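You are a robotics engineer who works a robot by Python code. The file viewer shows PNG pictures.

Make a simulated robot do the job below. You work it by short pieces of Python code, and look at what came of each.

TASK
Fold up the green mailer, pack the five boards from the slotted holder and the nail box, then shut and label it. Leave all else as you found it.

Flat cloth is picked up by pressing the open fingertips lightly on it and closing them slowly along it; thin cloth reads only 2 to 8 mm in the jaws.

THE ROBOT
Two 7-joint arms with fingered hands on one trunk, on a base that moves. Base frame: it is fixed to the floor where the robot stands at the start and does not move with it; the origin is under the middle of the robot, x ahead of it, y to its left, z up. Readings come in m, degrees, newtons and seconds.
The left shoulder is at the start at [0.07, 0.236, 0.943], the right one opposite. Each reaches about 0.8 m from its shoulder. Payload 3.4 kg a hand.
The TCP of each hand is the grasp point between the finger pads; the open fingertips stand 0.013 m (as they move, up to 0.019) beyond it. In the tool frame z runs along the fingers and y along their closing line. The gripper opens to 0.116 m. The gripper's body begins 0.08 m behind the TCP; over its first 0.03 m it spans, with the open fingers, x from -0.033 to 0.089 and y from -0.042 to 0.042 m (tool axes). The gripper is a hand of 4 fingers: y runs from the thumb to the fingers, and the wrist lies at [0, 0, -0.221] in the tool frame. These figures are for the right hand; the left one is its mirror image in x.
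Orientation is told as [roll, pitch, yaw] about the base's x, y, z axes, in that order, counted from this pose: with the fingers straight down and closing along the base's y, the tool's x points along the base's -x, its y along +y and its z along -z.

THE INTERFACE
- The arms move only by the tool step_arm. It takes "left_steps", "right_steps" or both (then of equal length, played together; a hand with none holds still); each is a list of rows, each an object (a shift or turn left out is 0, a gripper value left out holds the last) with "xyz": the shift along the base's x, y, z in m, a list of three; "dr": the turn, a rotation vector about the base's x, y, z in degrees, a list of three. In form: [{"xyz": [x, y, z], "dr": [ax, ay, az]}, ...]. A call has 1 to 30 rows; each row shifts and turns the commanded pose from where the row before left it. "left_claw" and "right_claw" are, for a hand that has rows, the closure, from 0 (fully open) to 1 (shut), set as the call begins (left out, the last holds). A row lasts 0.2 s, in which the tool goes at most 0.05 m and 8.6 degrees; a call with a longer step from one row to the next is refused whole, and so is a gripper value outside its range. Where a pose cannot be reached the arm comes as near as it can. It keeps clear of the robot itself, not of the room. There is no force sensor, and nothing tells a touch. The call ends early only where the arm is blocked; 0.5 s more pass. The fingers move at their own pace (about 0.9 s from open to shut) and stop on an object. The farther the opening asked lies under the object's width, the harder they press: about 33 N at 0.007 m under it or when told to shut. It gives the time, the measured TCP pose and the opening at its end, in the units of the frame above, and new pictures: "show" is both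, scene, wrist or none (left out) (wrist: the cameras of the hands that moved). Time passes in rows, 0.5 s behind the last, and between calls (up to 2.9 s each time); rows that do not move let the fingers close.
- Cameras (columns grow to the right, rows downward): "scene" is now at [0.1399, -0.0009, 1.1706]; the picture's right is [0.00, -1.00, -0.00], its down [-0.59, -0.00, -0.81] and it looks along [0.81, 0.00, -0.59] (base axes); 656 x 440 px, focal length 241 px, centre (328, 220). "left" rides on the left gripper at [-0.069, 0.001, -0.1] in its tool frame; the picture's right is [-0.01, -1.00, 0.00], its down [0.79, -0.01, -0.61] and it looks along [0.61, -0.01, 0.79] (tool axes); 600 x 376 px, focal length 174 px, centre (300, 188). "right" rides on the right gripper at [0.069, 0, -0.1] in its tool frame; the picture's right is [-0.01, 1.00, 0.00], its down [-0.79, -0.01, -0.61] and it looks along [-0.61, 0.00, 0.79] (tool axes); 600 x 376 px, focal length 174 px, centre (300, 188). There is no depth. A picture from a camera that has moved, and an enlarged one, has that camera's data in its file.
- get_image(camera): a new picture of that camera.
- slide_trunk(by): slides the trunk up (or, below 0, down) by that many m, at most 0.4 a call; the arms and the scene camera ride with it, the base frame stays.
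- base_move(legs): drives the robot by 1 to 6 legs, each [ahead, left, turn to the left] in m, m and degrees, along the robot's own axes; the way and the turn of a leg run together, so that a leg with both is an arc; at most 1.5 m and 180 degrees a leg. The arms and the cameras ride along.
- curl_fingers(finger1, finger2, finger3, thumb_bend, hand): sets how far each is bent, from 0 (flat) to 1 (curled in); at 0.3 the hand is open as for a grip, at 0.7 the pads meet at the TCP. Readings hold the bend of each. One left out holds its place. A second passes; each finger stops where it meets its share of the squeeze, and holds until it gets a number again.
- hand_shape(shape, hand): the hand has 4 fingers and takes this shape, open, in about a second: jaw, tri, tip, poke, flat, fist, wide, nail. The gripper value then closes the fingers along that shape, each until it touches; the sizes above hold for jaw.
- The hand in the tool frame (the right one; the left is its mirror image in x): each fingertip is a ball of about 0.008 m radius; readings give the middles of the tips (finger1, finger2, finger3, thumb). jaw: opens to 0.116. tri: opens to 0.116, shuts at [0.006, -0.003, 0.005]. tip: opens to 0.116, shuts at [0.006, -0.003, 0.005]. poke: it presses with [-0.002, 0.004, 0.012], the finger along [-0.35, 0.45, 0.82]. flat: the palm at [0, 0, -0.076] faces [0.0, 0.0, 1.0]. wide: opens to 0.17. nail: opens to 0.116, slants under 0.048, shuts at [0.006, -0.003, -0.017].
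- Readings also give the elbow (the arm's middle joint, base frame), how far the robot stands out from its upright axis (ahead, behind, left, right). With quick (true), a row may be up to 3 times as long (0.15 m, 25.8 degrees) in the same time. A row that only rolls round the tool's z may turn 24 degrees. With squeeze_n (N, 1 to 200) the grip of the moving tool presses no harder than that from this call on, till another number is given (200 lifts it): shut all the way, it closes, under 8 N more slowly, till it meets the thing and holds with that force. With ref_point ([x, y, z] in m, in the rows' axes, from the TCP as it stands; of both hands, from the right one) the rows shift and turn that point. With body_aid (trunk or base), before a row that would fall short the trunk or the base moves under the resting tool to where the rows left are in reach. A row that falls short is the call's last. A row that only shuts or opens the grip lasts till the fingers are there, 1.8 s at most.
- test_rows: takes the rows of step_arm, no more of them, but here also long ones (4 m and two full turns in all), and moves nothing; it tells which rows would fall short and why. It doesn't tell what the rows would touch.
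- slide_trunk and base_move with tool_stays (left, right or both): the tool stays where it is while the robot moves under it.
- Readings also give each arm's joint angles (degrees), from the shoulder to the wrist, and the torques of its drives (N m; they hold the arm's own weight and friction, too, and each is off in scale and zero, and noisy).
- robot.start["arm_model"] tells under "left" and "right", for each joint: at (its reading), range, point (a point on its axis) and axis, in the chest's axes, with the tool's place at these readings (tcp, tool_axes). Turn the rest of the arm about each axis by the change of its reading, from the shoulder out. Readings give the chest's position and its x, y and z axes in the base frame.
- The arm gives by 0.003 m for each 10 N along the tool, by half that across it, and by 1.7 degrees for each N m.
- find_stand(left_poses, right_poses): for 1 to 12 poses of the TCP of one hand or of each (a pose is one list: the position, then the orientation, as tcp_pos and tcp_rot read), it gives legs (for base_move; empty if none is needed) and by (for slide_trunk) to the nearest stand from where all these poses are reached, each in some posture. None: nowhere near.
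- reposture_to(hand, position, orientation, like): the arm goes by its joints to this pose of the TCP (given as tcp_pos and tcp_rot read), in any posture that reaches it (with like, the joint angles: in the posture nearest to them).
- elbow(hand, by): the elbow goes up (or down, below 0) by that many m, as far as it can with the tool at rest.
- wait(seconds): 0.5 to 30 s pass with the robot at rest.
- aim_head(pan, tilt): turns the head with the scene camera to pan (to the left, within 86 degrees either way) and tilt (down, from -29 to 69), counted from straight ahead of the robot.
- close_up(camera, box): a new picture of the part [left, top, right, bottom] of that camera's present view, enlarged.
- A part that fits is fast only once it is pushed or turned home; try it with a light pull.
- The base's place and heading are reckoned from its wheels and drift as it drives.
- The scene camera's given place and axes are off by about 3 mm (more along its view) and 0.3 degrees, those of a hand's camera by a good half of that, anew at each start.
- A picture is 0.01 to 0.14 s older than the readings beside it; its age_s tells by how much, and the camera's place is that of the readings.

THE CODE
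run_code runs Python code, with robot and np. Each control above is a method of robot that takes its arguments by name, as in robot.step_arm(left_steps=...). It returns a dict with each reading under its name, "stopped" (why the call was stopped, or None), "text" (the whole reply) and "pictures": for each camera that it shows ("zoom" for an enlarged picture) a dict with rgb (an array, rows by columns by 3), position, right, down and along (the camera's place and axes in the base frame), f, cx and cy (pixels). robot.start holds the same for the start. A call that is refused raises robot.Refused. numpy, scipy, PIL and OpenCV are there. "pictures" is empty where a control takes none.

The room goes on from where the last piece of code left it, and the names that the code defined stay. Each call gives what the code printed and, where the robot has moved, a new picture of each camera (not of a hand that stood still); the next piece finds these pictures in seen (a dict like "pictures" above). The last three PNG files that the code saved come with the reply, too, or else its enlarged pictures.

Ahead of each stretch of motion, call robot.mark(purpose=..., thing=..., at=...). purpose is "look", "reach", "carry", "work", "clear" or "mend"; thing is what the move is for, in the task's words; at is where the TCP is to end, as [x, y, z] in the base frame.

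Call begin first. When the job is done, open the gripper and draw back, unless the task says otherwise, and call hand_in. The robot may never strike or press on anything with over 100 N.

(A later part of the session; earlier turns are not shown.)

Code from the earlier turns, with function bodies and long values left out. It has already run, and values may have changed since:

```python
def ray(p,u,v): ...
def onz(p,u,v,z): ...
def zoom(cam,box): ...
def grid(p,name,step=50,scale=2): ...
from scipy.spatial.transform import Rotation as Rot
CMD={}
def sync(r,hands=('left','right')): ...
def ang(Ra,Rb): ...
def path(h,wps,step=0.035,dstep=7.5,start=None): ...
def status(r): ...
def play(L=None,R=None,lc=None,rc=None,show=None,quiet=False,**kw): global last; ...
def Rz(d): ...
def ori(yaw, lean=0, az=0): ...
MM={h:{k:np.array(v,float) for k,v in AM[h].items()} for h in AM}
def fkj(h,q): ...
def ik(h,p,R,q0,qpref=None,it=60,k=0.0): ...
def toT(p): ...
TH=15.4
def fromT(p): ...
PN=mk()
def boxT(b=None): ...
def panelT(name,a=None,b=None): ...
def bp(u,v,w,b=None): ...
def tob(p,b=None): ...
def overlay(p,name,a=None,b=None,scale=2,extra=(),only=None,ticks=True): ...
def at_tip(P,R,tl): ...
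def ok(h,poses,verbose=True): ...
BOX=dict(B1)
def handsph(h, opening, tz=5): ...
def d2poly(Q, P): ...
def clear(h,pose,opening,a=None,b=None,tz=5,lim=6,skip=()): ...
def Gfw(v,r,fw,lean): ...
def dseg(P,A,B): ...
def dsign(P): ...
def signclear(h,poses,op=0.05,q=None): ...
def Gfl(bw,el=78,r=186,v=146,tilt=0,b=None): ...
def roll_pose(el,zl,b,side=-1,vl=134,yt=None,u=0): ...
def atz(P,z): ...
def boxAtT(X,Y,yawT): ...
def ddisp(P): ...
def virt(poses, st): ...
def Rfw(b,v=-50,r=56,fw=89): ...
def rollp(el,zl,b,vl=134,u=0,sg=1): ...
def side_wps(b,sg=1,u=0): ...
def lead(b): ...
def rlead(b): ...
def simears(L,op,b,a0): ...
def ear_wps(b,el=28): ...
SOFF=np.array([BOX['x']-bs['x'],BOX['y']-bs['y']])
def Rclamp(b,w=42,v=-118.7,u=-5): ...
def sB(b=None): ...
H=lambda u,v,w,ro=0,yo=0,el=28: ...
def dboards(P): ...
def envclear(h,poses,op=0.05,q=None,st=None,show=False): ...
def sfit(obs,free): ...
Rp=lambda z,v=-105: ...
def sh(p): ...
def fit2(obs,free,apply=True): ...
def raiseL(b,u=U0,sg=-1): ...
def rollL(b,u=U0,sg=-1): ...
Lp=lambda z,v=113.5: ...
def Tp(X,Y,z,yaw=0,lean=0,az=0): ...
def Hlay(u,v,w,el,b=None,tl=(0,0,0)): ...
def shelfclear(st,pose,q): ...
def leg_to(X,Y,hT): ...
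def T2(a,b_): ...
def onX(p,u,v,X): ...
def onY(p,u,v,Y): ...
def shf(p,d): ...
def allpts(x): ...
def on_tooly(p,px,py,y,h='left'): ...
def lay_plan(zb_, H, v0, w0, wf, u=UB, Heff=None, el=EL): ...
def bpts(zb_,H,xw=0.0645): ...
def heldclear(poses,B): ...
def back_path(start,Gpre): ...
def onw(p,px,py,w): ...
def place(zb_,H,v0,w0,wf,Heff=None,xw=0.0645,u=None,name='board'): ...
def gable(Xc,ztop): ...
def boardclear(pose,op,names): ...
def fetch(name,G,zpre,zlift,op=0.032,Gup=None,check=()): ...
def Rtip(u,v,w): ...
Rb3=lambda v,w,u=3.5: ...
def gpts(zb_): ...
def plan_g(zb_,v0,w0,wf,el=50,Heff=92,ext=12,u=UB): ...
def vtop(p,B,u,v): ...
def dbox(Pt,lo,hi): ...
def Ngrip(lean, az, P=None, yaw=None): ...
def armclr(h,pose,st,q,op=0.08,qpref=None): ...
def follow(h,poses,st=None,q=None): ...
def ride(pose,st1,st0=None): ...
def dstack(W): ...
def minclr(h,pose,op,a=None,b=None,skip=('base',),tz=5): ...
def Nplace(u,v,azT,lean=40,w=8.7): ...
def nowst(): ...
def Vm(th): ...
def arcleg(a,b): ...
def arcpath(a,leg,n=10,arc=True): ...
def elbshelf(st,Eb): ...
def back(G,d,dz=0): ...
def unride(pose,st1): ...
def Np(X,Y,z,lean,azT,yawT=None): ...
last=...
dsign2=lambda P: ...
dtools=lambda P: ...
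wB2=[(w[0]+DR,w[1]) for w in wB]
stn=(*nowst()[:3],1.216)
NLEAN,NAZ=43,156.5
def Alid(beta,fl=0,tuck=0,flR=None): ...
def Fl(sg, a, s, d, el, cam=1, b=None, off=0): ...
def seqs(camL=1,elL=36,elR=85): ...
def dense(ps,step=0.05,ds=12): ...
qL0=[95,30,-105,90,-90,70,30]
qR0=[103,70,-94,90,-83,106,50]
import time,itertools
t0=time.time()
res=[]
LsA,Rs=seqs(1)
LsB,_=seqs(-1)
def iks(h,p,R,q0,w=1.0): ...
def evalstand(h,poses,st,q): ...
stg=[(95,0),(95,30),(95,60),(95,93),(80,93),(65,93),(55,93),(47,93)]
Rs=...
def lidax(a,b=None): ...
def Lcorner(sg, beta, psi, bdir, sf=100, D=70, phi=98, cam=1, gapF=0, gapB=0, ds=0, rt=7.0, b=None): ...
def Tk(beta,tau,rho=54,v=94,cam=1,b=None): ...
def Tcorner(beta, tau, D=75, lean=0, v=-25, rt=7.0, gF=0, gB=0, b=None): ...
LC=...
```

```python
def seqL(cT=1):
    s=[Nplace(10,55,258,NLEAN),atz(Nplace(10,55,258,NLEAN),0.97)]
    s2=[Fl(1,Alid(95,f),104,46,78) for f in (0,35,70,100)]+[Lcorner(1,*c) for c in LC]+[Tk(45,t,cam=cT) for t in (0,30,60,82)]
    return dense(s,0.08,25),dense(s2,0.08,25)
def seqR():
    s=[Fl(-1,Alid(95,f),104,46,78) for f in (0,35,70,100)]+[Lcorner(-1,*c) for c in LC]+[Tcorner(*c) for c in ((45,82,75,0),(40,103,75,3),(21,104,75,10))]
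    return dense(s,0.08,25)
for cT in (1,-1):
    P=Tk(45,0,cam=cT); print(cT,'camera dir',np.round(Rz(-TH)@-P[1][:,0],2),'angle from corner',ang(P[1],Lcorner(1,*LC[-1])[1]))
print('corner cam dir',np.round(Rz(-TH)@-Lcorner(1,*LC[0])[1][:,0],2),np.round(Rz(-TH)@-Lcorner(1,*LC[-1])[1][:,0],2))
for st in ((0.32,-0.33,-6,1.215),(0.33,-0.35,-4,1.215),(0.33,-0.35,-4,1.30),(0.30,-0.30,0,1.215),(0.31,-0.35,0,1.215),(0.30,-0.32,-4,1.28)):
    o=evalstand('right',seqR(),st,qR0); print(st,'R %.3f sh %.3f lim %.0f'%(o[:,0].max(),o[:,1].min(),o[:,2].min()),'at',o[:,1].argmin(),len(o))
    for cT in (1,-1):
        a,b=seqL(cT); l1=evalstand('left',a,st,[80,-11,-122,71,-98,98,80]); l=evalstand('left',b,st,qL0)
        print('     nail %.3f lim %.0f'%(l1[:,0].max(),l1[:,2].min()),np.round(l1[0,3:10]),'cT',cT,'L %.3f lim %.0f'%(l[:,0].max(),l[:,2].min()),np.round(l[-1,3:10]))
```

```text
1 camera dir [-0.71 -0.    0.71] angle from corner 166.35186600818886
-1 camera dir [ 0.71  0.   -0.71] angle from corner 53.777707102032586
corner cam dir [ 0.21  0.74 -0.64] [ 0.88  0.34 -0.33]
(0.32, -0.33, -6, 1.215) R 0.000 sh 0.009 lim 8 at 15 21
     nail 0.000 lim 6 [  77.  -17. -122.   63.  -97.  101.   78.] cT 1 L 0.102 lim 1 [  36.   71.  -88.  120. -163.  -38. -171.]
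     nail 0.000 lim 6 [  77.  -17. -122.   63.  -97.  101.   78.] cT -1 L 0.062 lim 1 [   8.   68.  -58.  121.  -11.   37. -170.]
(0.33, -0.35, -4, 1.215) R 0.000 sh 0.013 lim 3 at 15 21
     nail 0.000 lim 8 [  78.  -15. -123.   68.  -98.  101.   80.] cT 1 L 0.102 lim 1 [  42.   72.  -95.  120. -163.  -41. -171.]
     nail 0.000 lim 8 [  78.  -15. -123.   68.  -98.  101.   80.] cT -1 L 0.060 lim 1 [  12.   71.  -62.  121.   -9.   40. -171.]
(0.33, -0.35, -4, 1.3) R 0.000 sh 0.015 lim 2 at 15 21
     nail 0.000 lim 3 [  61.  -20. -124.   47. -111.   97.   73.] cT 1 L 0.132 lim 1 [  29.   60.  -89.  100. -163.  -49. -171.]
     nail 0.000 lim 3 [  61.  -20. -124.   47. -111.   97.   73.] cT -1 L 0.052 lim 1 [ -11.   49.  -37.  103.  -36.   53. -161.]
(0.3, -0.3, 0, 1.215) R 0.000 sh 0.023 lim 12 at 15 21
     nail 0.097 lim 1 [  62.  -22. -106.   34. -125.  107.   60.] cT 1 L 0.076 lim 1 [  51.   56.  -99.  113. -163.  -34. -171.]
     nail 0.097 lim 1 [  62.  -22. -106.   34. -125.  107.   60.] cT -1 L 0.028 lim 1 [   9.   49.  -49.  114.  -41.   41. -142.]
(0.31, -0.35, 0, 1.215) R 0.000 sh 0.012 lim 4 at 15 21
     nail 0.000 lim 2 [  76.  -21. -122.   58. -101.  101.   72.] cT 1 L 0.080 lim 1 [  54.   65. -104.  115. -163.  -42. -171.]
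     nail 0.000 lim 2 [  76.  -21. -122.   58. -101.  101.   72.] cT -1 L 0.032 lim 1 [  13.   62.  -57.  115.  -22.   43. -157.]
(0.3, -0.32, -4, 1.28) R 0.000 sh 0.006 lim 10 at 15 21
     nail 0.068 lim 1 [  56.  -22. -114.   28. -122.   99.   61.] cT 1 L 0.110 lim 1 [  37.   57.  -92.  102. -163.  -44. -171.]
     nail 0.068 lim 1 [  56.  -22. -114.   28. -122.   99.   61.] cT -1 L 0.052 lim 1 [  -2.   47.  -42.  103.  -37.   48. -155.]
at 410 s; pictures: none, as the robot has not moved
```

```python
for el,s,d in ((48,100,52),(52,96,54),(55,92,55),(55,96,68),(60,94,70),(64,92,70)):
    out=[]
    for f,t in ((0,125),(0,90),(50,66),(80,66),(100,66),(100,72)):
        a=Alid(95,f,t,0); out.append(minclr('left',Fl(1,a,s,d,el),0.003,a,skip=('flL',)))
    print(el,s,d,out)
def Ltc(beta,tau,D=75,lean=0,v=20,**k):
    P=Tcorner(beta,tau,D,lean,v,**k); return (P[0],P[1])      # yaw 90: left camera to the left
def seqL2(el=55,s=96,d=68,fm=95):
    s1=[Nplace(10,55,258,NLEAN),atz(Nplace(10,55,258,NLEAN),0.97)]
    s2=[Fl(1,Alid(95,f),s,d,el) for f in np.linspace(0,fm,4)]+[Lcorner(1,*c) for c in LC]+[Ltc(*c) for c in ((42,66,75,0),(40,103,75,3),(21,104,75,10))]
    return dense(s1,0.08,25),dense(s2,0.08,25)
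def seqR2():
    s=[Tp(0.83,-0.45,1.10,90),Tp(0.745,-0.45,1.03,90),(Lcorner(-1,*LC[0])[0]+fromT([0.07,-0.05,0]),Lcorner(-1,*LC[0])[1])]+[Lcorner(-1,*c) for c in LC]
    return dense(s,0.08,25)
for st in ((0.32,-0.33,-6,1.215),(0.33,-0.34,-4,1.215),(0.34,-0.35,-3,1.215),(0.30,-0.30,0,1.215)):
    o=evalstand('right',seqR2(),st,qR0); print(st,'R %.3f sh %.3f lim %.0f'%(o[:,0].max(),o[:,1].min(),o[:,2].min()),np.round(o[-1,3:10]))
    for fm in (80,100):
        a,b=seqL2(fm=fm); l1=evalstand('left',a,st,[80,-11,-122,71,-98,98,80]); l=evalstand('left',b,st,qL0)
        i=l[:,2].argmin(); print('     nail %.3f lim %.0f'%(l1[:,0].max(),l1[:,2].min()),'fm',fm,'L %.3f lim %.0f'%(l[:,0].max(),l[:,2].min()),i,np.round(l[i,3:10]),np.round(l[-1,3:10]))
```

```text
48 100 52 [(30.7, 'lid:f3tip'), (30.7, 'lid:f3tip'), (30.7, 'lid:f2tip'), (16.9, 'tuck:f2prox'), (8.7, 'tuck:body'), (1.5, 'tuck:f2prox')]
52 96 54 [(31.8, 'lid:f3tip'), (31.8, 'lid:f3tip'), (31.8, 'lid:f2tip'), (16.3, 'tuck:body'), (5.1, 'tuck:body'), (0.7, 'tuck:f2prox')]
55 92 55 [(32.2, 'lid:f3tip'), (32.2, 'lid:f3tip'), (32.2, 'lid:f2tip'), (13.1, 'tuck:body'), (2.3, 'tuck:body'), (-1.0, 'tuck:body')]
55 96 68 [(45.0, 'lid:f2tip'), (45.0, 'lid:f2tip'), (41.3, 'tuck:f2prox'), (23.0, 'tuck:f2prox'), (14.2, 'tuck:f2prox'), (7.7, 'tuck:f2prox')]
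60 94 70 [(46.1, 'lid:f2tip'), (46.1, 'lid:f2tip'), (39.8, 'tuck:f2prox'), (19.8, 'tuck:body'), (8.5, 'tuck:body'), (3.8, 'tuck:f2prox')]
64 92 70 [(45.5, 'lid:f2tip'), (45.5, 'lid:f2tip'), (37.0, 'tuck:f2prox'), (13.5, 'tuck:body'), (2.2, 'tuck:body'), (0.2, 'tuck:f2prox')]
(0.32, -0.33, -6, 1.215) R 0.000 sh 0.009 lim 16 [ 72.  62. -87. 107. -66.  61. -35.]
     nail 0.000 lim 6 fm 80 L 0.011 lim 1 6 [  66.   42.  -76.  138. -135.   98.  171.] [  79.   15.  -94.  113. -112.   91.  106.]
     nail 0.000 lim 6 fm 100 L 0.074 lim 1 5 [  61.   38.  -72.  136. -138.  104.  171.] [  76.   15.  -92.  113. -114.   93.  105.]
(0.33, -0.34, -4, 1.215) R 0.000 sh 0.017 lim 19 [ 72.  66. -88. 112. -67.  59. -33.]
     nail 0.000 lim 6 fm 80 L 0.010 lim 1 6 [  66.   42.  -77.  139. -134.   98.  171.] [  79.   14.  -95.  115. -112.   90.  106.]
     nail 0.000 lim 6 fm 100 L 0.075 lim 1 5 [  61.   38.  -73.  137. -137.  103.  171.] [  77.   14.  -93.  115. -114.   93.  105.]
(0.34, -0.35, -3, 1.215) R 0.000 sh 0.025 lim 20 [ 72.  68. -88. 116. -69.  57. -30.]
     nail 0.000 lim 7 fm 80 L 0.010 lim 1 5 [  89.   56.  -98.  143. -125.   73.  164.] [  79.   15.  -95.  118. -112.   91.  107.]
     nail 0.000 lim 7 fm 100 L 0.079 lim 1 4 [  90.   56.  -98.  143. -125.   73.  164.] [  77.   15.  -94.  118. -114.   93.  106.]
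(0.3, -0.3, 0, 1.215) R 0.000 sh 0.023 lim 14 [ 75.  73. -91. 106. -60.  61. -43.]
     nail 0.097 lim 1 fm 80 L 0.005 lim 1 6 [  74.   28.  -83.  125. -132.   93.  171.] [  81.    2.  -95.   98. -109.   87.   98.]
     nail 0.097 lim 1 fm 100 L 0.033 lim 1 5 [  70.   25.  -79.  123. -135.   98.  171.] [  77.    2.  -92.   98. -113.   91.   97.]
at 410 s; pictures: none, as the robot has not moved
```

```python
def nbpts():
    # corners of the held nail box in the tool frame
    R=Ngrip(NLEAN,NAZ)[1]; Q=Rz(NAZ-180+16); P=np.array([[sx*0.0225,sy*0.035,z] for sx in (-1,1) for sy in (-1,0,1) for z in (-0.0085,0.004)])@Q.T
    return P@R+np.array([0.019,0,0.005])
NBP=nbpts()
Bout=(fromT([0.865,0.305,1.0]),Np(0,0,0,6,185)[1])
wO=[wB2[2],wB2[1],wB2[0],Bout]
LO=path('left',wO,0.04,8.0); q=np.array(last['left_joint angles']); cs=[]
for i,p in enumerate(LO):
    q,e,c,d,E,Wr=armclr('left',p,stn,q,op=0.068); W=p[0]+NBP@p[1].T; cs.append(min(c.min(),dsign2(W).min(),dtools(W).min())); print(i,np.round(toT(p[0]),3),'e%.3f'%e,c,round(cs[-1],3),np.round(q))
qO=q
s0=nowst(); Eb=np.array(last['right_elbow']); Rn=CMD['right']; S2=(0.345,-0.35,-3,0)
BOX_old=dict(BOX)
for mid in ((0.372,-0.07,-14),(0.375,-0.10,-13),(0.37,-0.12,-11),(0.378,-0.14,-13)):
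    legs=[arcleg(s0,mid),arcleg(mid,S2)]; a=s0; sts=[]
    for l in legs: sts+=arcpath(a,l,8); a=sts[-1]
    S,N=handsph('left',0.068); dl=min((dsign2(p[0]+S[:,:3]@p[1].T)-S[:,3]).min() for p in [ride(Bout,s) for s in sts])
    print(mid,'elb %.3f'%min(elbshelf(s,Eb) for s in sts),'hand',min(minclr('right',ride(Rn,s),0.118,tz=0) for s in sts),'left/sign %.3f'%dl,np.round(toT(ride(Bout,S2)[0]),3))
```

```text
0 [1.102 0.245 0.871] e0.000 [0.039 0.039] 0.039 [  83.   71. -115.   74.  -62.   19. -118.]
1 [1.091 0.265 0.885] e0.000 [0.042 0.037] 0.037 [  90.   75. -120.   79.  -71.   21. -108.]
2 [1.074 0.28  0.9  ] e0.000 [0.039 0.049] 0.039 [  97.   81. -125.   88.  -90.   24.  -87.]
3 [1.058 0.295 0.915] e0.000 [0.032 0.046] 0.032 [ 101.   87. -125.   95. -104.   29.  -72.]
4 [1.041 0.31  0.93 ] e0.000 [0.026 0.034] 0.026 [ 104.   93. -123.  102. -112.   36.  -62.]
5 [1.014 0.315 0.943] e0.000 [0.021 0.03 ] 0.021 [ 106.   98. -120.  108. -115.   45.  -59.]
6 [0.988 0.32  0.957] e0.000 [0.026 0.029] 0.026 [ 107.  103. -118.  115. -115.   53.  -57.]
7 [0.961 0.325 0.97 ] e0.000 [0.034 0.034] 0.034 [ 107.  107. -115.  120. -115.   61.  -55.]
8 [0.937 0.32  0.978] e0.000 [0.035 0.045] 0.035 [ 108.  107. -112.  122. -111.   69.  -51.]
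9 [0.913 0.315 0.985] e0.000 [0.046 0.062] 0.046 [ 109.  106. -110.  124. -107.   78.  -47.]
10 [0.889 0.31  0.992] e0.000 [0.062 0.082] 0.062 [ 110.  105. -108.  125. -102.   85.  -43.]
11 [0.865 0.305 1.   ] e0.000 [0.08  0.104] 0.08 [ 110.  104. -107.  126.  -97.   91.  -39.]
(0.372, -0.07, -14) elb 0.049 hand (56.9, 'flR:f3tip') left/sign 0.084 [0.713 0.063 1.   ]
(0.375, -0.1, -13) elb 0.048 hand (63.3, 'flR:f3tip') left/sign 0.084 [0.713 0.063 1.   ]
(0.37, -0.12, -11) elb 0.047 hand (62.1, 'flR:f3tip') left/sign 0.086 [0.713 0.063 1.   ]
(0.378, -0.14, -13) elb 0.033 hand (80.6, 'flR:f3tip') left/sign 0.083 [0.713 0.063 1.   ]
at 410 s; pictures: none, as the robot has not moved
```

```python
ps=seen['scene']; print('shelf post foot',toT(onz(ps,888/2,668/2,0)),toT(onz(ps,900/2,675/2,0)))
o,d=ray(ps,1300/2,490/2); f=onz(ps,893/2,670/2,0); t=((f-o)[:2]@d[:2])/(d[:2]@d[:2]); print('post higher up',toT(o+d*t))
if min(cs)>0.018 and ok('left',LO):
    r=play(L=LO,show='wrist'); print(r['left_fingertips']); grid(r['pictures']['left'],'l.png')
```

```text
shelf post foot [ 0.3278 -0.6656  0.    ] [ 0.2983 -0.6786  0.    ]
post higher up [ 0.3167 -0.6727  0.9972]
t 413.1 stopped None
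left [0.7537 0.5262 0.9999] [0.1, -6.3, 20.4] err mm [ 0.8  2.4 -0.1] deg 0.3 open 0.0605 elb [0.4564, 0.6415, 1.2037] q [102.9, 104.9, -100.3, 126.1, -96.3, 89.7, -39.5]
right [ 0.7319 -0.3242  1.0708] [6.8, 4.1, 51.7] err mm [-0.5 -0.7  1.6] deg 0.3 open 0.1176 elb [0.4603, -0.3608, 1.2422] q [102.3, 69.8, -92.7, 90.0, -83.0, 106.1, 50.9]
chest [0.3499, 0.1459, 1.2169]
[[-0.019, 0.0369, 0.0051], [0.0193, 0.0413, 0.004], [0.0191, -0.0412, 0.005], [-0.0194, -0.0369, 0.005]]
at 413 s; pictures: scene, left, l.png
```

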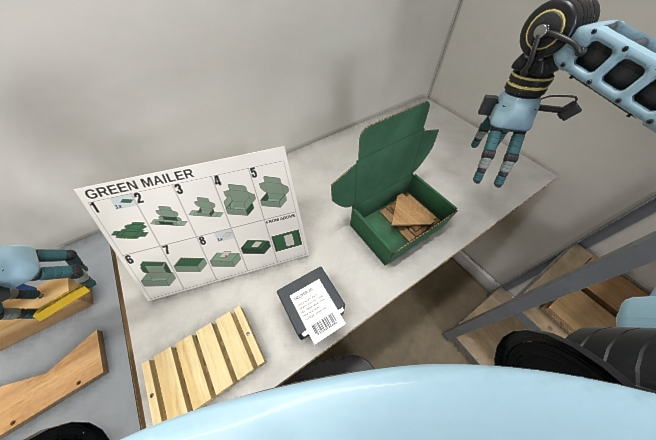

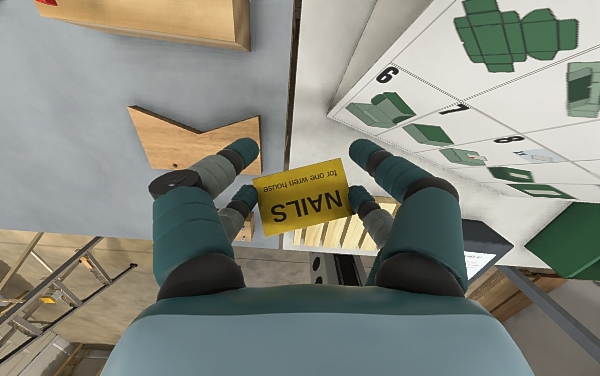

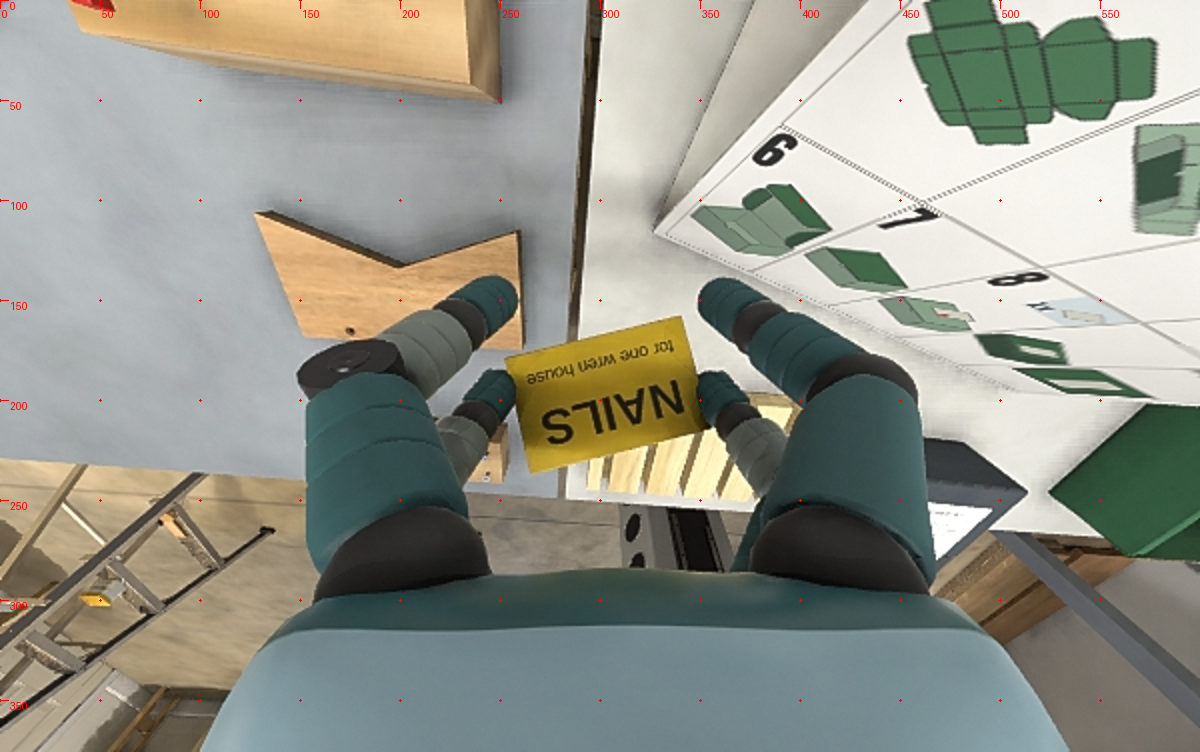

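```python
s0=nowst(); mid=(0.372,-0.07,-14); legs=[arcleg(s0,mid),arcleg(mid,S2)]; print(np.round(legs,3))
r=robot.base_move(legs=legs); last=r; print(r['stopped'],nowst()); sync(r); status(r); print(r['left_fingertips'])
ps=r['pictures']['scene']; overlay(ps,'s.png')
pr=robot.get_image(camera='right')['pictures']['right']; overlay(pr,'r.png')
```

```text
[[ 0.038 -0.115 10.   ]
 [ 0.015 -0.281 11.   ]]
None [ 0.3485 -0.355  -2.4     0.    ]
t 427.7 stopped None
left [0.6651 0.2473 0.9998] [0.2, -6.0, 42.1] err mm [0. 0. 0.] deg 0.0 open 0.0605 elb [0.3437, 0.2454, 1.1993] q [102.9, 104.8, -100.2, 126.0, -96.2, 89.8, -39.6]
right [ 0.9583 -0.5481  1.0704] [6.8, 3.9, 73.3] err mm [0. 0. 0.] deg 0.0 open 0.1176 elb [0.721, -0.6859, 1.2429] q [102.3, 69.8, -92.7, 90.0, -83.0, 106.1, 50.9]
chest [0.4288, -0.2543, 1.2166]
[[-0.019, 0.0369, 0.0051], [0.0193, 0.0413, 0.004], [0.0191, -0.0412, 0.005], [-0.0194, -0.0369, 0.005]]
at 428 s; pictures: scene, right, left, s.png, r.png
```

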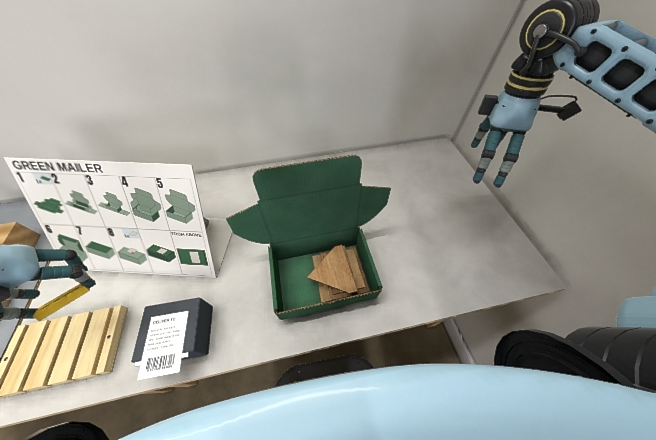

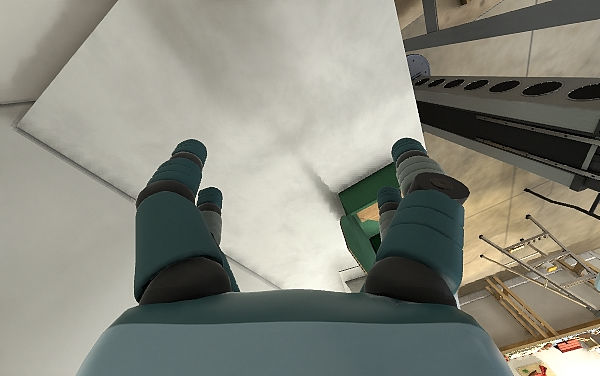

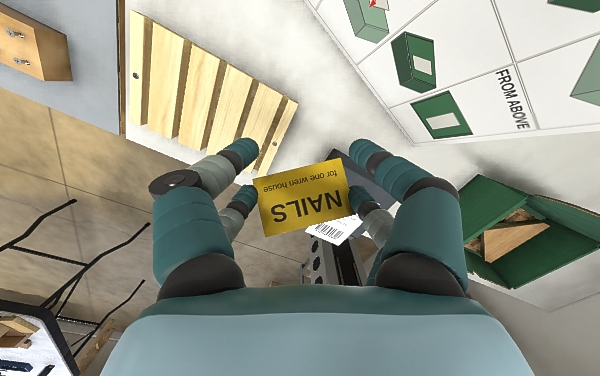

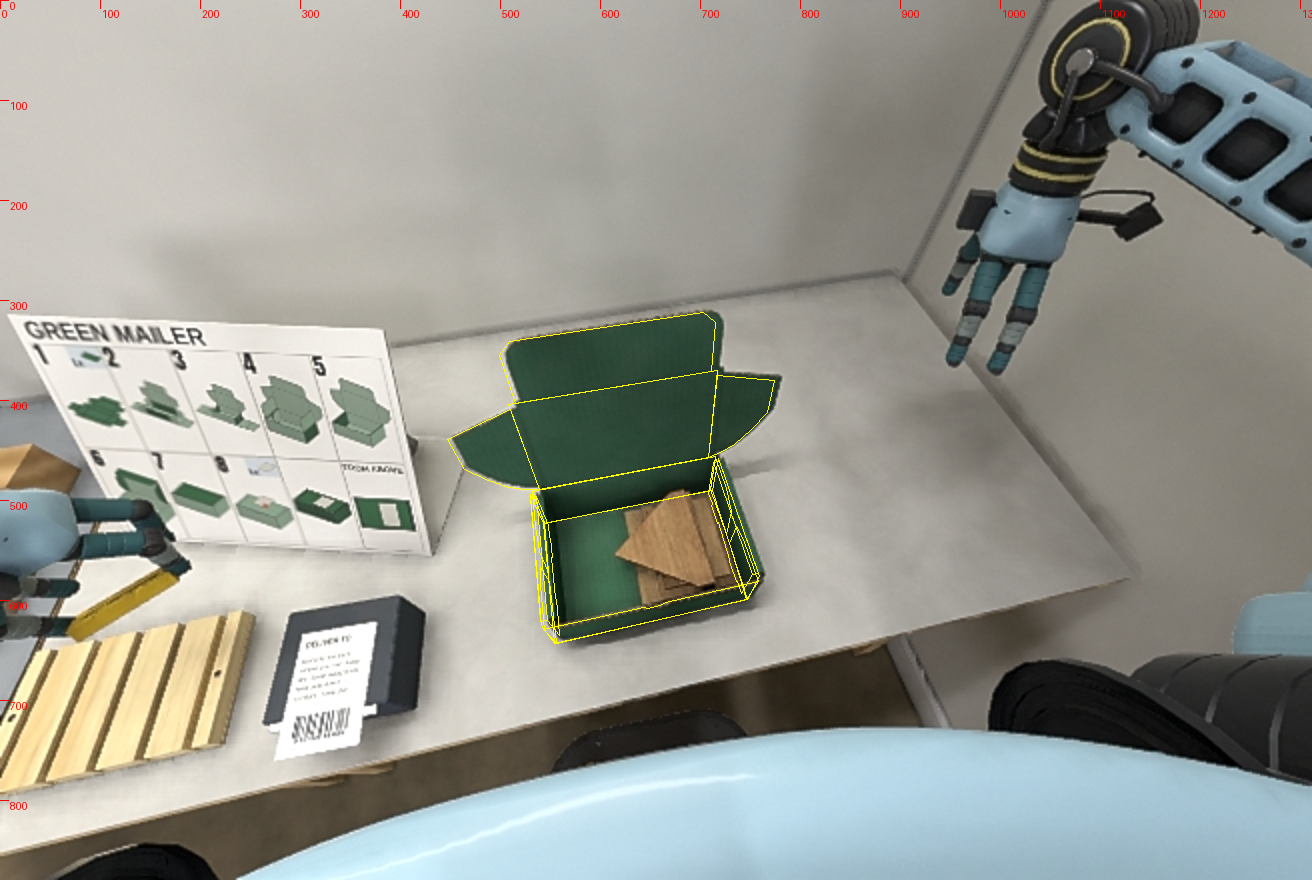

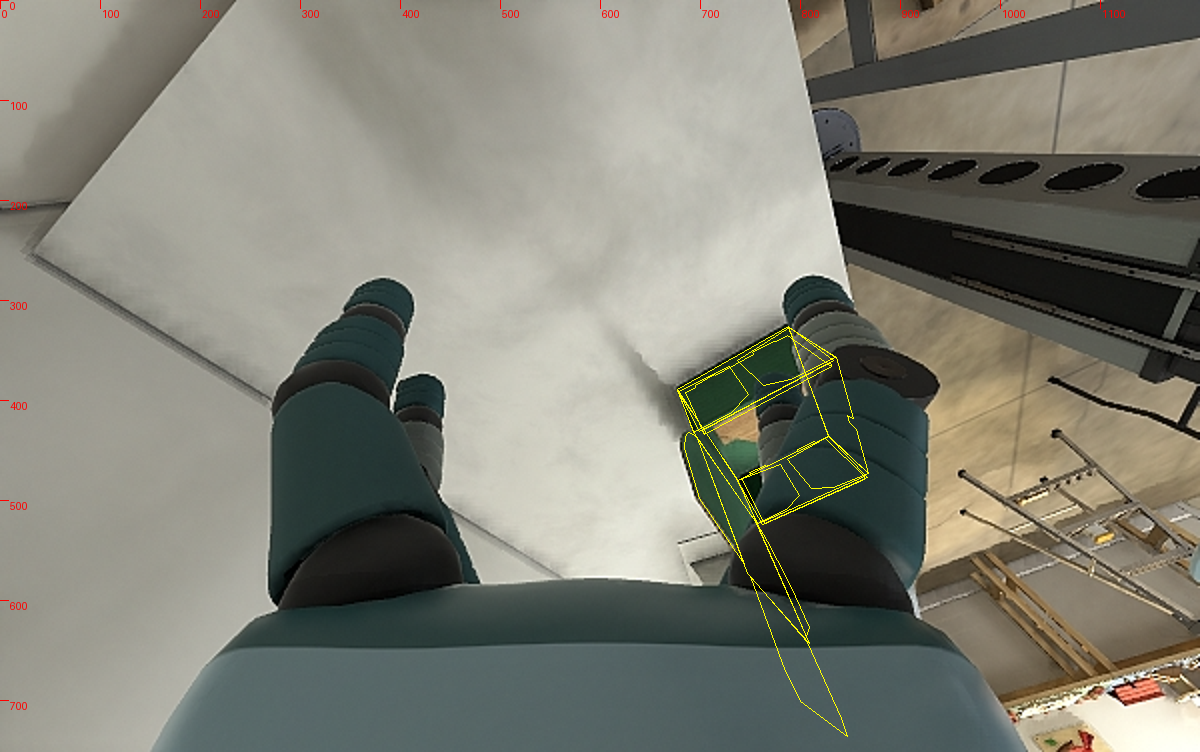

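```python
print(SOFF)
zs=zoom('scene',[205,145,415,330]); overlay(sh(zs),'z.png',only=['lid','tuck','flL','flR','fw','bw','roL','roR'])
zl=zoom('left',[440,160,600,300]); overlay(zl,'z2.png',only=['lid','flL','fw','bw','roL','roR','owL'])
print(zs['rgb'].shape,zl['rgb'].shape)
```

```text
[-0.0022  0.0056]
(440, 656, 3) (376, 600, 3)
at 428 s; pictures: z.png, z2.png
```

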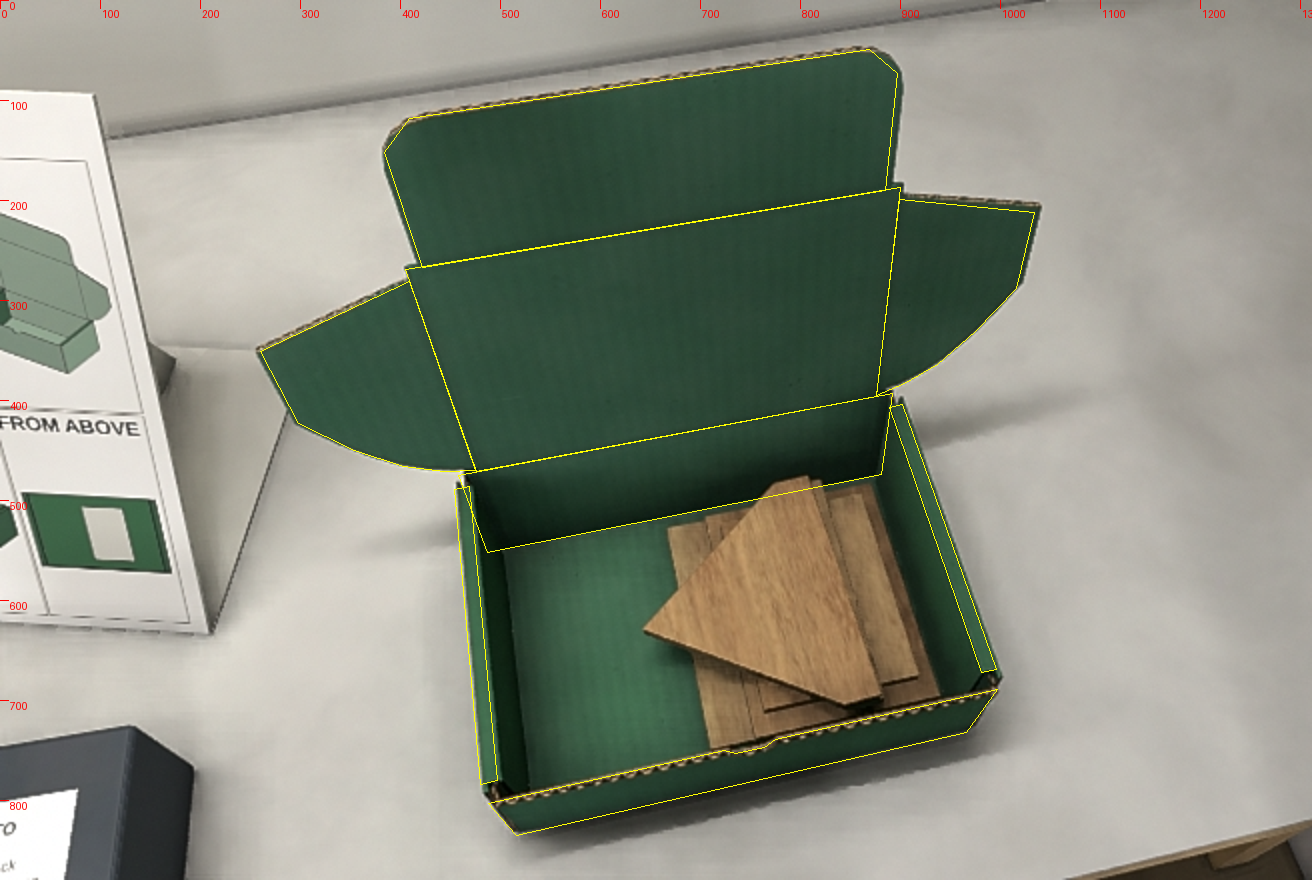

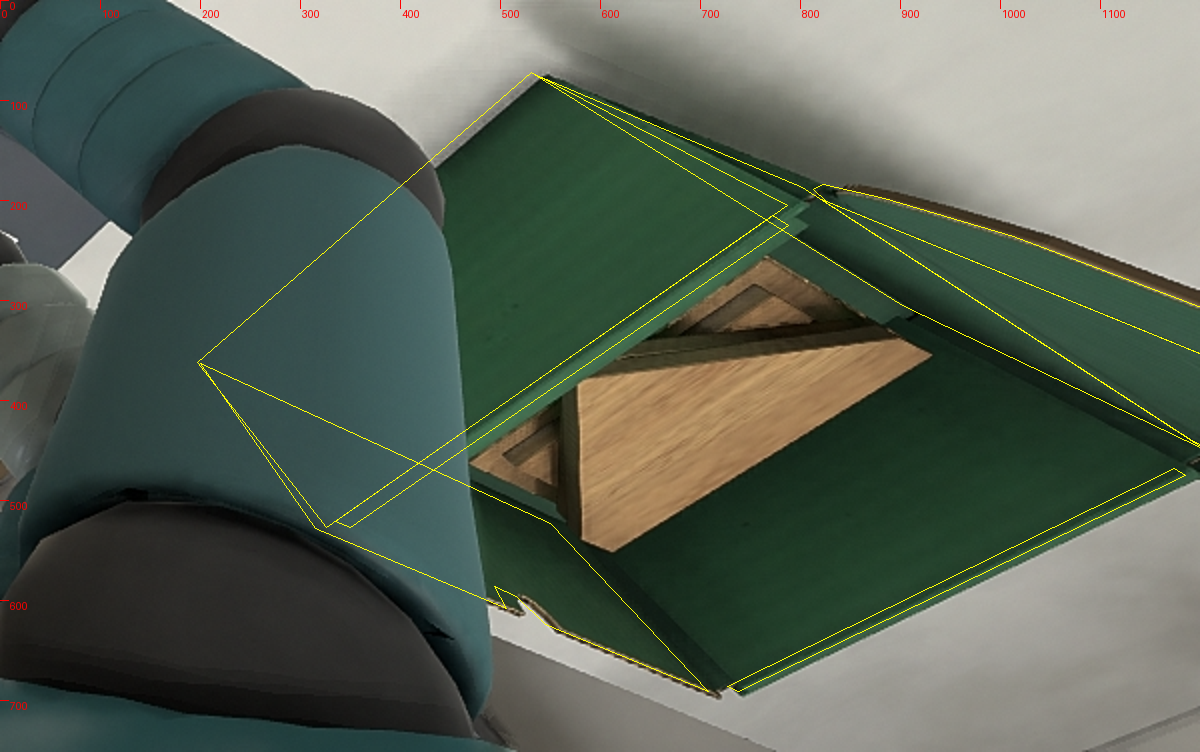

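```python
stn=(*nowst()[:3],1.2166)
def nbclear(p):
    W=p[0]+NBP@p[1].T; best=(round(float(dstack(W).min())*1000,1),'stack')
    for k in PN:
        if k=='base': continue
        Rk,t=panelT(k); d=d2poly((W-t)@Rk,np.array(PN[k][2])/1000).min()*1000
        if d<best[0]: best=(round(float(d),1),k)
    return best
def hstack(h,p,op):
    S,N=handsph(h,op); W=p[0]+S[:,:3]@p[1].T; d=dstack(W)-S[:,3]; return round(float(d.min())*1000,1),N[d.argmin()]
for az in (255,260,265):
  for u,v in ((0,62),(3,66),(6,64)):
    P=Nplace(u,v,az,NLEAN); print(az,u,v,minclr('left',P,0.082),hstack('left',P,0.082),nbclear(atz(P,P[0][2]+0.02)),nbclear(atz(P,P[0][2]+0.075)))
PNL=Nplace(2,64,260,NLEAN)
wC=[Tp(0.715,-0.10,0.995,48,8,250),Tp(0.70,-0.25,0.975,68,25,258),Nplace(-2,68,260,40,w=105)]
LCc=path('left',wC,0.045,8); nC=len(LCc); LCc+=path('left',[Nplace(2,65,260,NLEAN,w=40)+(0.03,),Nplace(2,64,260,NLEAN,w=16)+(0.015,),PNL+(0.005,)],start=wC[-1])
q=np.array(last['left_joint angles'])
for i,p in enumerate(LCc):
    q,e,c,d,E,Wr=armclr('left',p,stn,q,op=0.068); print(i,np.round(tob(p[0])),'e%.3f'%e,c[0],'d%.2f'%d,np.round(q),minclr('left',p,0.068),nbclear(p))
print(ok('left',LCc))
```

```text
255 0 62 (1.5, 'iwL:f1tip') (6.9, 'f3prox') (3.5, 'stack') (25.9, 'iwL')
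255 3 66 (-2.5, 'iwL:f1tip') (9.4, 'f3prox') (8.2, 'stack') (21.9, 'iwL')
255 6 64 (-0.5, 'iwL:f1tip') (10.3, 'f3prox') (8.4, 'stack') (23.9, 'iwL')
260 0 62 (5.1, 'iwL:f1tip') (9.7, 'f3prox') (4.3, 'stack') (23.0, 'iwL')
260 3 66 (1.1, 'iwL:f1tip') (12.1, 'f3prox') (9.3, 'stack') (19.0, 'iwL')
260 6 64 (3.1, 'iwL:f1tip') (12.7, 'f3prox') (10.1, 'stack') (21.0, 'iwL')
265 0 62 (9.0, 'iwL:f1tip') (12.3, 'f3prox') (5.8, 'stack') (20.2, 'iwL')
265 3 66 (5.0, 'iwL:f1tip') (14.8, 'f3prox') (10.8, 'stack') (16.2, 'iwL')
265 6 64 (7.0, 'iwL:f1tip') (15.7, 'f3prox') (11.8, 'stack') (18.2, 'iwL')
0 [  9. 429. 195.] e0.000 0.134 d0.29 [ 102.   99. -101.  131.  -97.   91.  -24.] (197.8, 'flL:f3prox') (217.0, 'flL')
1 [ 11. 388. 194.] e0.000 0.121 d0.28 [ 102.   92. -102.  134.  -97.   91.   -8.] (158.4, 'flL:f3prox') (177.5, 'flL')
2 [ 13. 348. 192.] e0.000 0.108 d0.28 [ 102.   83. -102.  135.  -96.   92.    7.] (120.5, 'flL:f3prox') (139.4, 'flL')
3 [ 15. 308. 191.] e0.000 0.096 d0.28 [ 101.   73. -102.  134.  -95.   92.   21.] (84.8, 'flL:f3prox') (103.8, 'flL')
4 [ 11. 270. 186.] e0.000 0.089 d0.28 [ 100.   62. -103.  135.  -96.   94.   37.] (58.5, 'flL:f3prox') (79.5, 'flL')
5 [  7. 233. 181.] e0.000 0.09 d0.29 [  99.   50. -103.  132.  -96.   97.   52.] (41.3, 'flL:thprox') (65.8, 'flL')
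6 [  4. 195. 176.] e0.000 0.102 d0.31 [  98.   37. -103.  127.  -95.  100.   65.] (32.6, 'flL:thmid') (59.9, 'flL')
7 [ -0. 158. 171.] e0.000 0.122 d0.34 [  96.   25. -103.  120.  -92.  103.   75.] (34.9, 'flL:thprox') (61.1, 'flL')
8 [ -0. 132. 154.] e0.000 0.135 d0.37 [  94.   14. -105.  112.  -93.  105.   82.] (34.7, 'flL:thprox') (39.8, 'roL')
9 [ -0. 105. 138.] e0.000 0.151 d0.41 [  91.    5. -108.  103.  -93.  108.   87.] (30.2, 'roL:f2tip') (21.7, 'roL')
10 [ -0.  79. 121.] e0.000 0.17 d0.44 [  88.   -5. -110.   91.  -93.  110.   89.] (33.2, 'iwL:f2tip') (20.3, 'iwL')
11 [  1.  78. 100.] e0.000 0.169 d0.46 [  86.   -7. -113.   88.  -94.  109.   89.] (15.7, 'roL:f1tip') (17.9, 'iwL')
12 [ 2. 77. 78.] e0.000 0.168 d0.47 [  83.   -9. -115.   84.  -96.  107.   88.] (2.2, 'iwL:f1tip') (15.7, 'stack')
13 [ 4. 75. 57.] e0.000 0.168 d0.48 [  81.  -11. -118.   80.  -97.  106.   87.] (3.3, 'iwL:f1tip') (7.9, 'stack')
14 [ 4. 75. 45.] e0.000 0.169 d0.49 [  79.  -12. -119.   78.  -98.  105.   86.] (3.8, 'iwL:f1tip') (7.5, 'stack')
15 [ 4. 74. 33.] e0.000 0.169 d0.49 [  78.  -13. -120.   76.  -99.  104.   86.] (4.3, 'iwL:f1tip') (8.2, 'stack')
16 [ 4. 74. 29.] e0.000 0.169 d0.49 [  77.  -13. -120.   75.  -99.  104.   86.] (4.3, 'iwL:f1tip') (10.5, 'stack')
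17 [ 4. 74. 25.] e0.000 0.169 d0.49 [  77.  -13. -121.   74.  -99.  103.   86.] (4.3, 'iwL:f1tip') (13.4, 'stack')
True
at 428 s; pictures: scene
```

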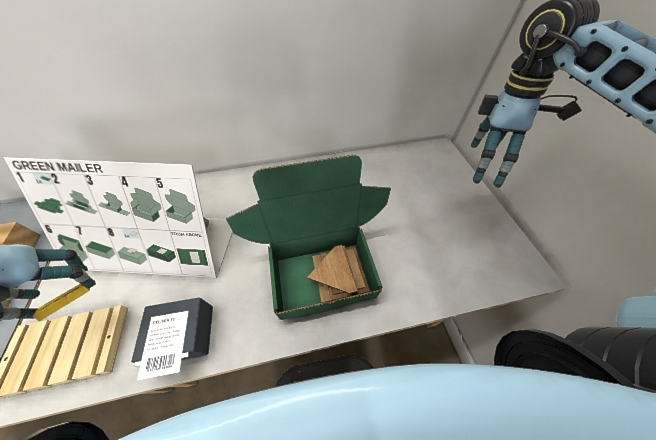

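```python
wC=[Tp(0.715,-0.10,0.995,50,8,250),Tp(0.70,-0.25,0.975,72,25,262),Nplace(0,64,266,41,w=100)]
L=path('left',wC,0.045,8)
if ok('left',L) and min(minclr('left',p,0.068)[0] for p in L)>10 and min(nbclear(p)[0] for p in L)>10:
    r=play(L=L,show='both'); pl=r['pictures']['left']; overlay(pl,'l.png',only=['fw','bw','roL','iwL'],extra=[bp(4+a,63+b,12) for a in (-35,35) for b in (-22.5,22.5)]+[bp(0,35,40)]); print(r['left_fingertips'])
```

```text
t 431.1 stopped None
left [ 0.7639 -0.133   0.9198] [0.2, -41.4, 101.1] err mm [-0.5  1.4 -0.2] deg 0.5 open 0.06 elb [0.7193, -0.012, 1.2237] q [93.3, -8.3, -116.6, 87.4, -83.6, 104.3, 91.8]
right [ 0.9581 -0.5479  1.0688] [6.8, 3.9, 73.3] err mm [-0.2  0.2 -1.6] deg 0.0 open 0.1176 elb [0.7165, -0.6828, 1.2415] q [102.2, 70.0, -92.8, 90.6, -83.0, 105.8, 51.2]
chest [0.4303, -0.2558, 1.221]
[[-0.019, 0.0369, 0.0051], [0.0193, 0.0413, 0.004], [0.0187, -0.0395, 0.0058], [-0.0194, -0.0369, 0.005]]
at 431 s; pictures: scene, left, l.png
```

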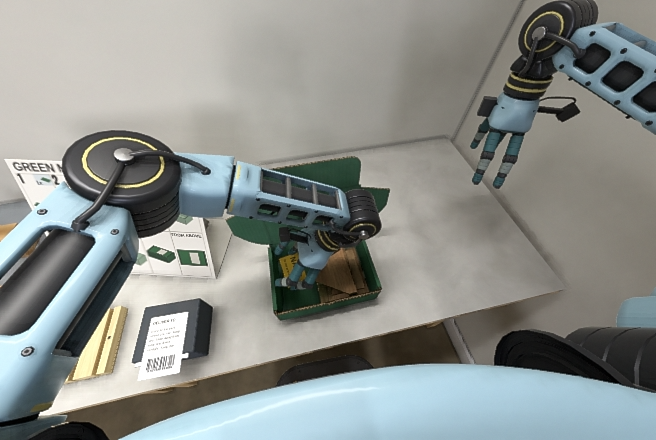

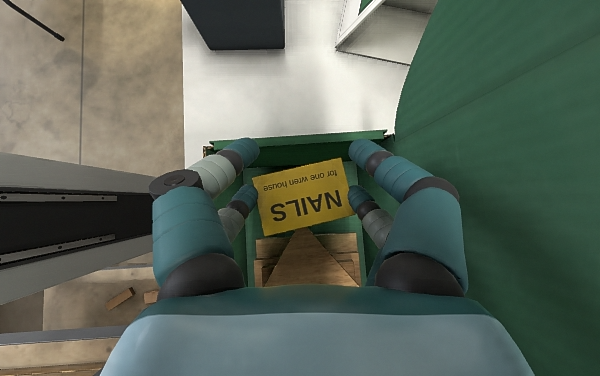

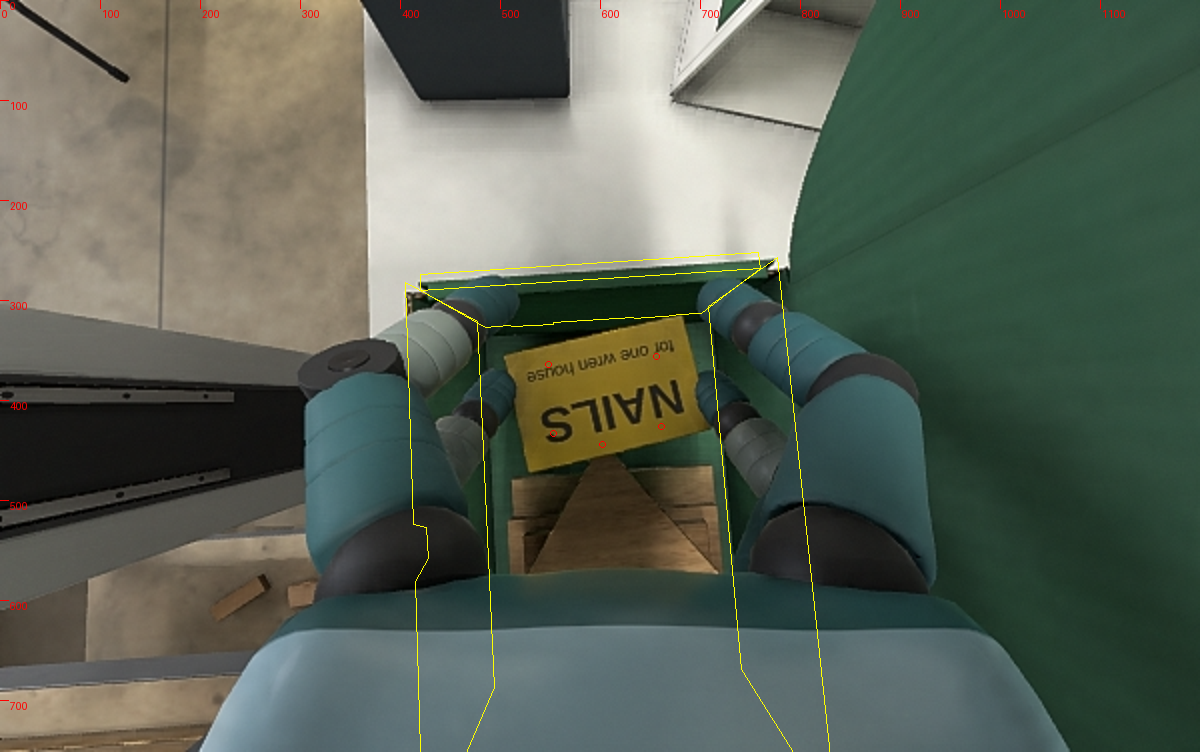

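```python
zl=zoom('left',[190,110,410,250]); overlay(zl,'z.png',only=['fw','bw','roL','iwL','flL'])
```

```text
at 431 s; pictures: z.png
```

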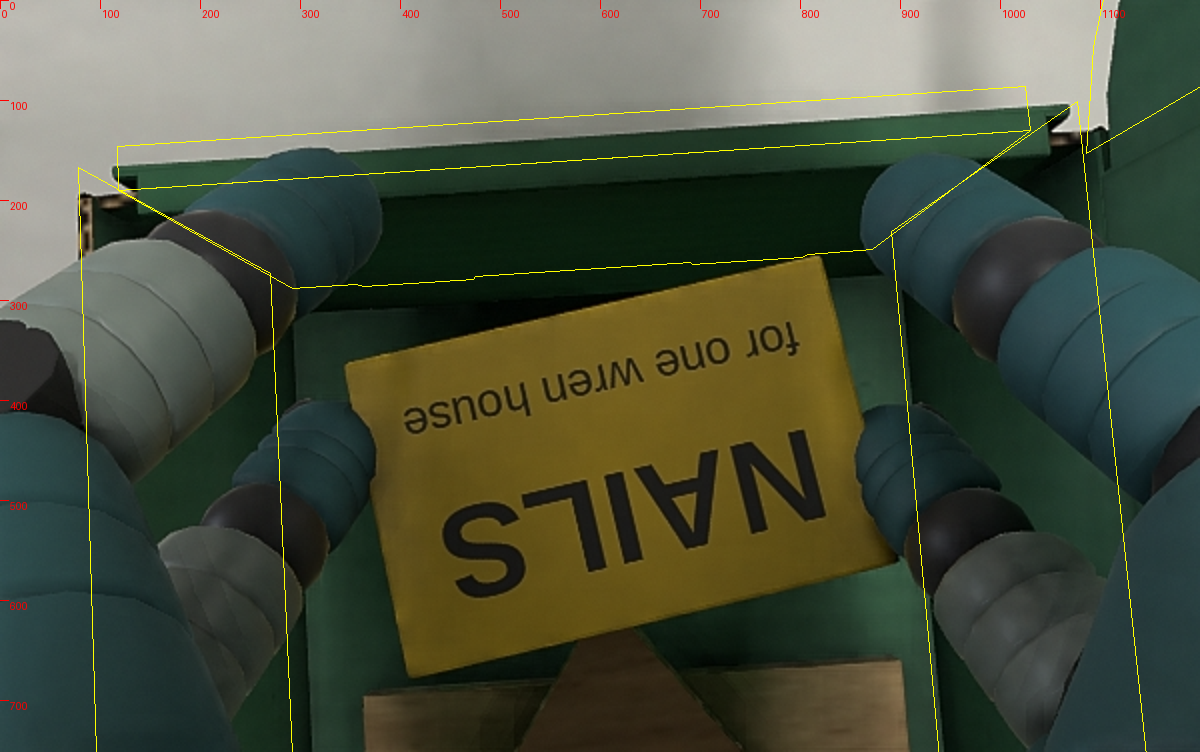

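```python
sft=boxT()[0]@np.array([0.002,-0.004,0]); BOX['x']+=sft[0]; BOX['y']+=sft[1]
PNL=Nplace(3,63,266,NLEAN,w=9.6)
L=path('left',[Nplace(3,64,266,NLEAN,w=42)+(0.03,),Nplace(3,63,266,NLEAN,w=18)+(0.013,),PNL+(0.005,)])
print([(minclr('left',p,0.066)[0],nbclear(p)[0]) for p in L])
if ok('left',L):
    r=play(L=L,quiet=True,show='wrist'); print('err',np.round((np.array(r['left_tcp_pos'])-PNL[0])*1000,1),r['left_fingertips']); p0=r['pictures']['left']
    robot.mark(purpose='clear',thing='nail box',at=[float(x) for x in Nplace(0,55,266,35,w=95)[0]])
    r=play(L=[PNL],lc=1-0.082/0.116,quiet=True,show='wrist'); print(r['left_fingertips']); grid(r['pictures']['left'],'l.png')
```

```text
[(10.4, 15.7), (8.4, 9.8), (8.9, 9.5), (9.4, 9.4), (9.4, 11.1), (9.4, 13.9)]
err [-0.7  0.1  1. ] [[-0.019, 0.0369, 0.0051], [0.0193, 0.0413, 0.004], [0.0187, -0.0395, 0.0058], [-0.0194, -0.0369, 0.005]]
[[-0.019, 0.0479, 0.0051], [0.019, 0.0418, 0.005], [0.019, -0.0439, 0.005], [-0.0191, -0.0491, 0.0053]]
at 435 s; pictures: scene, left, l.png
```

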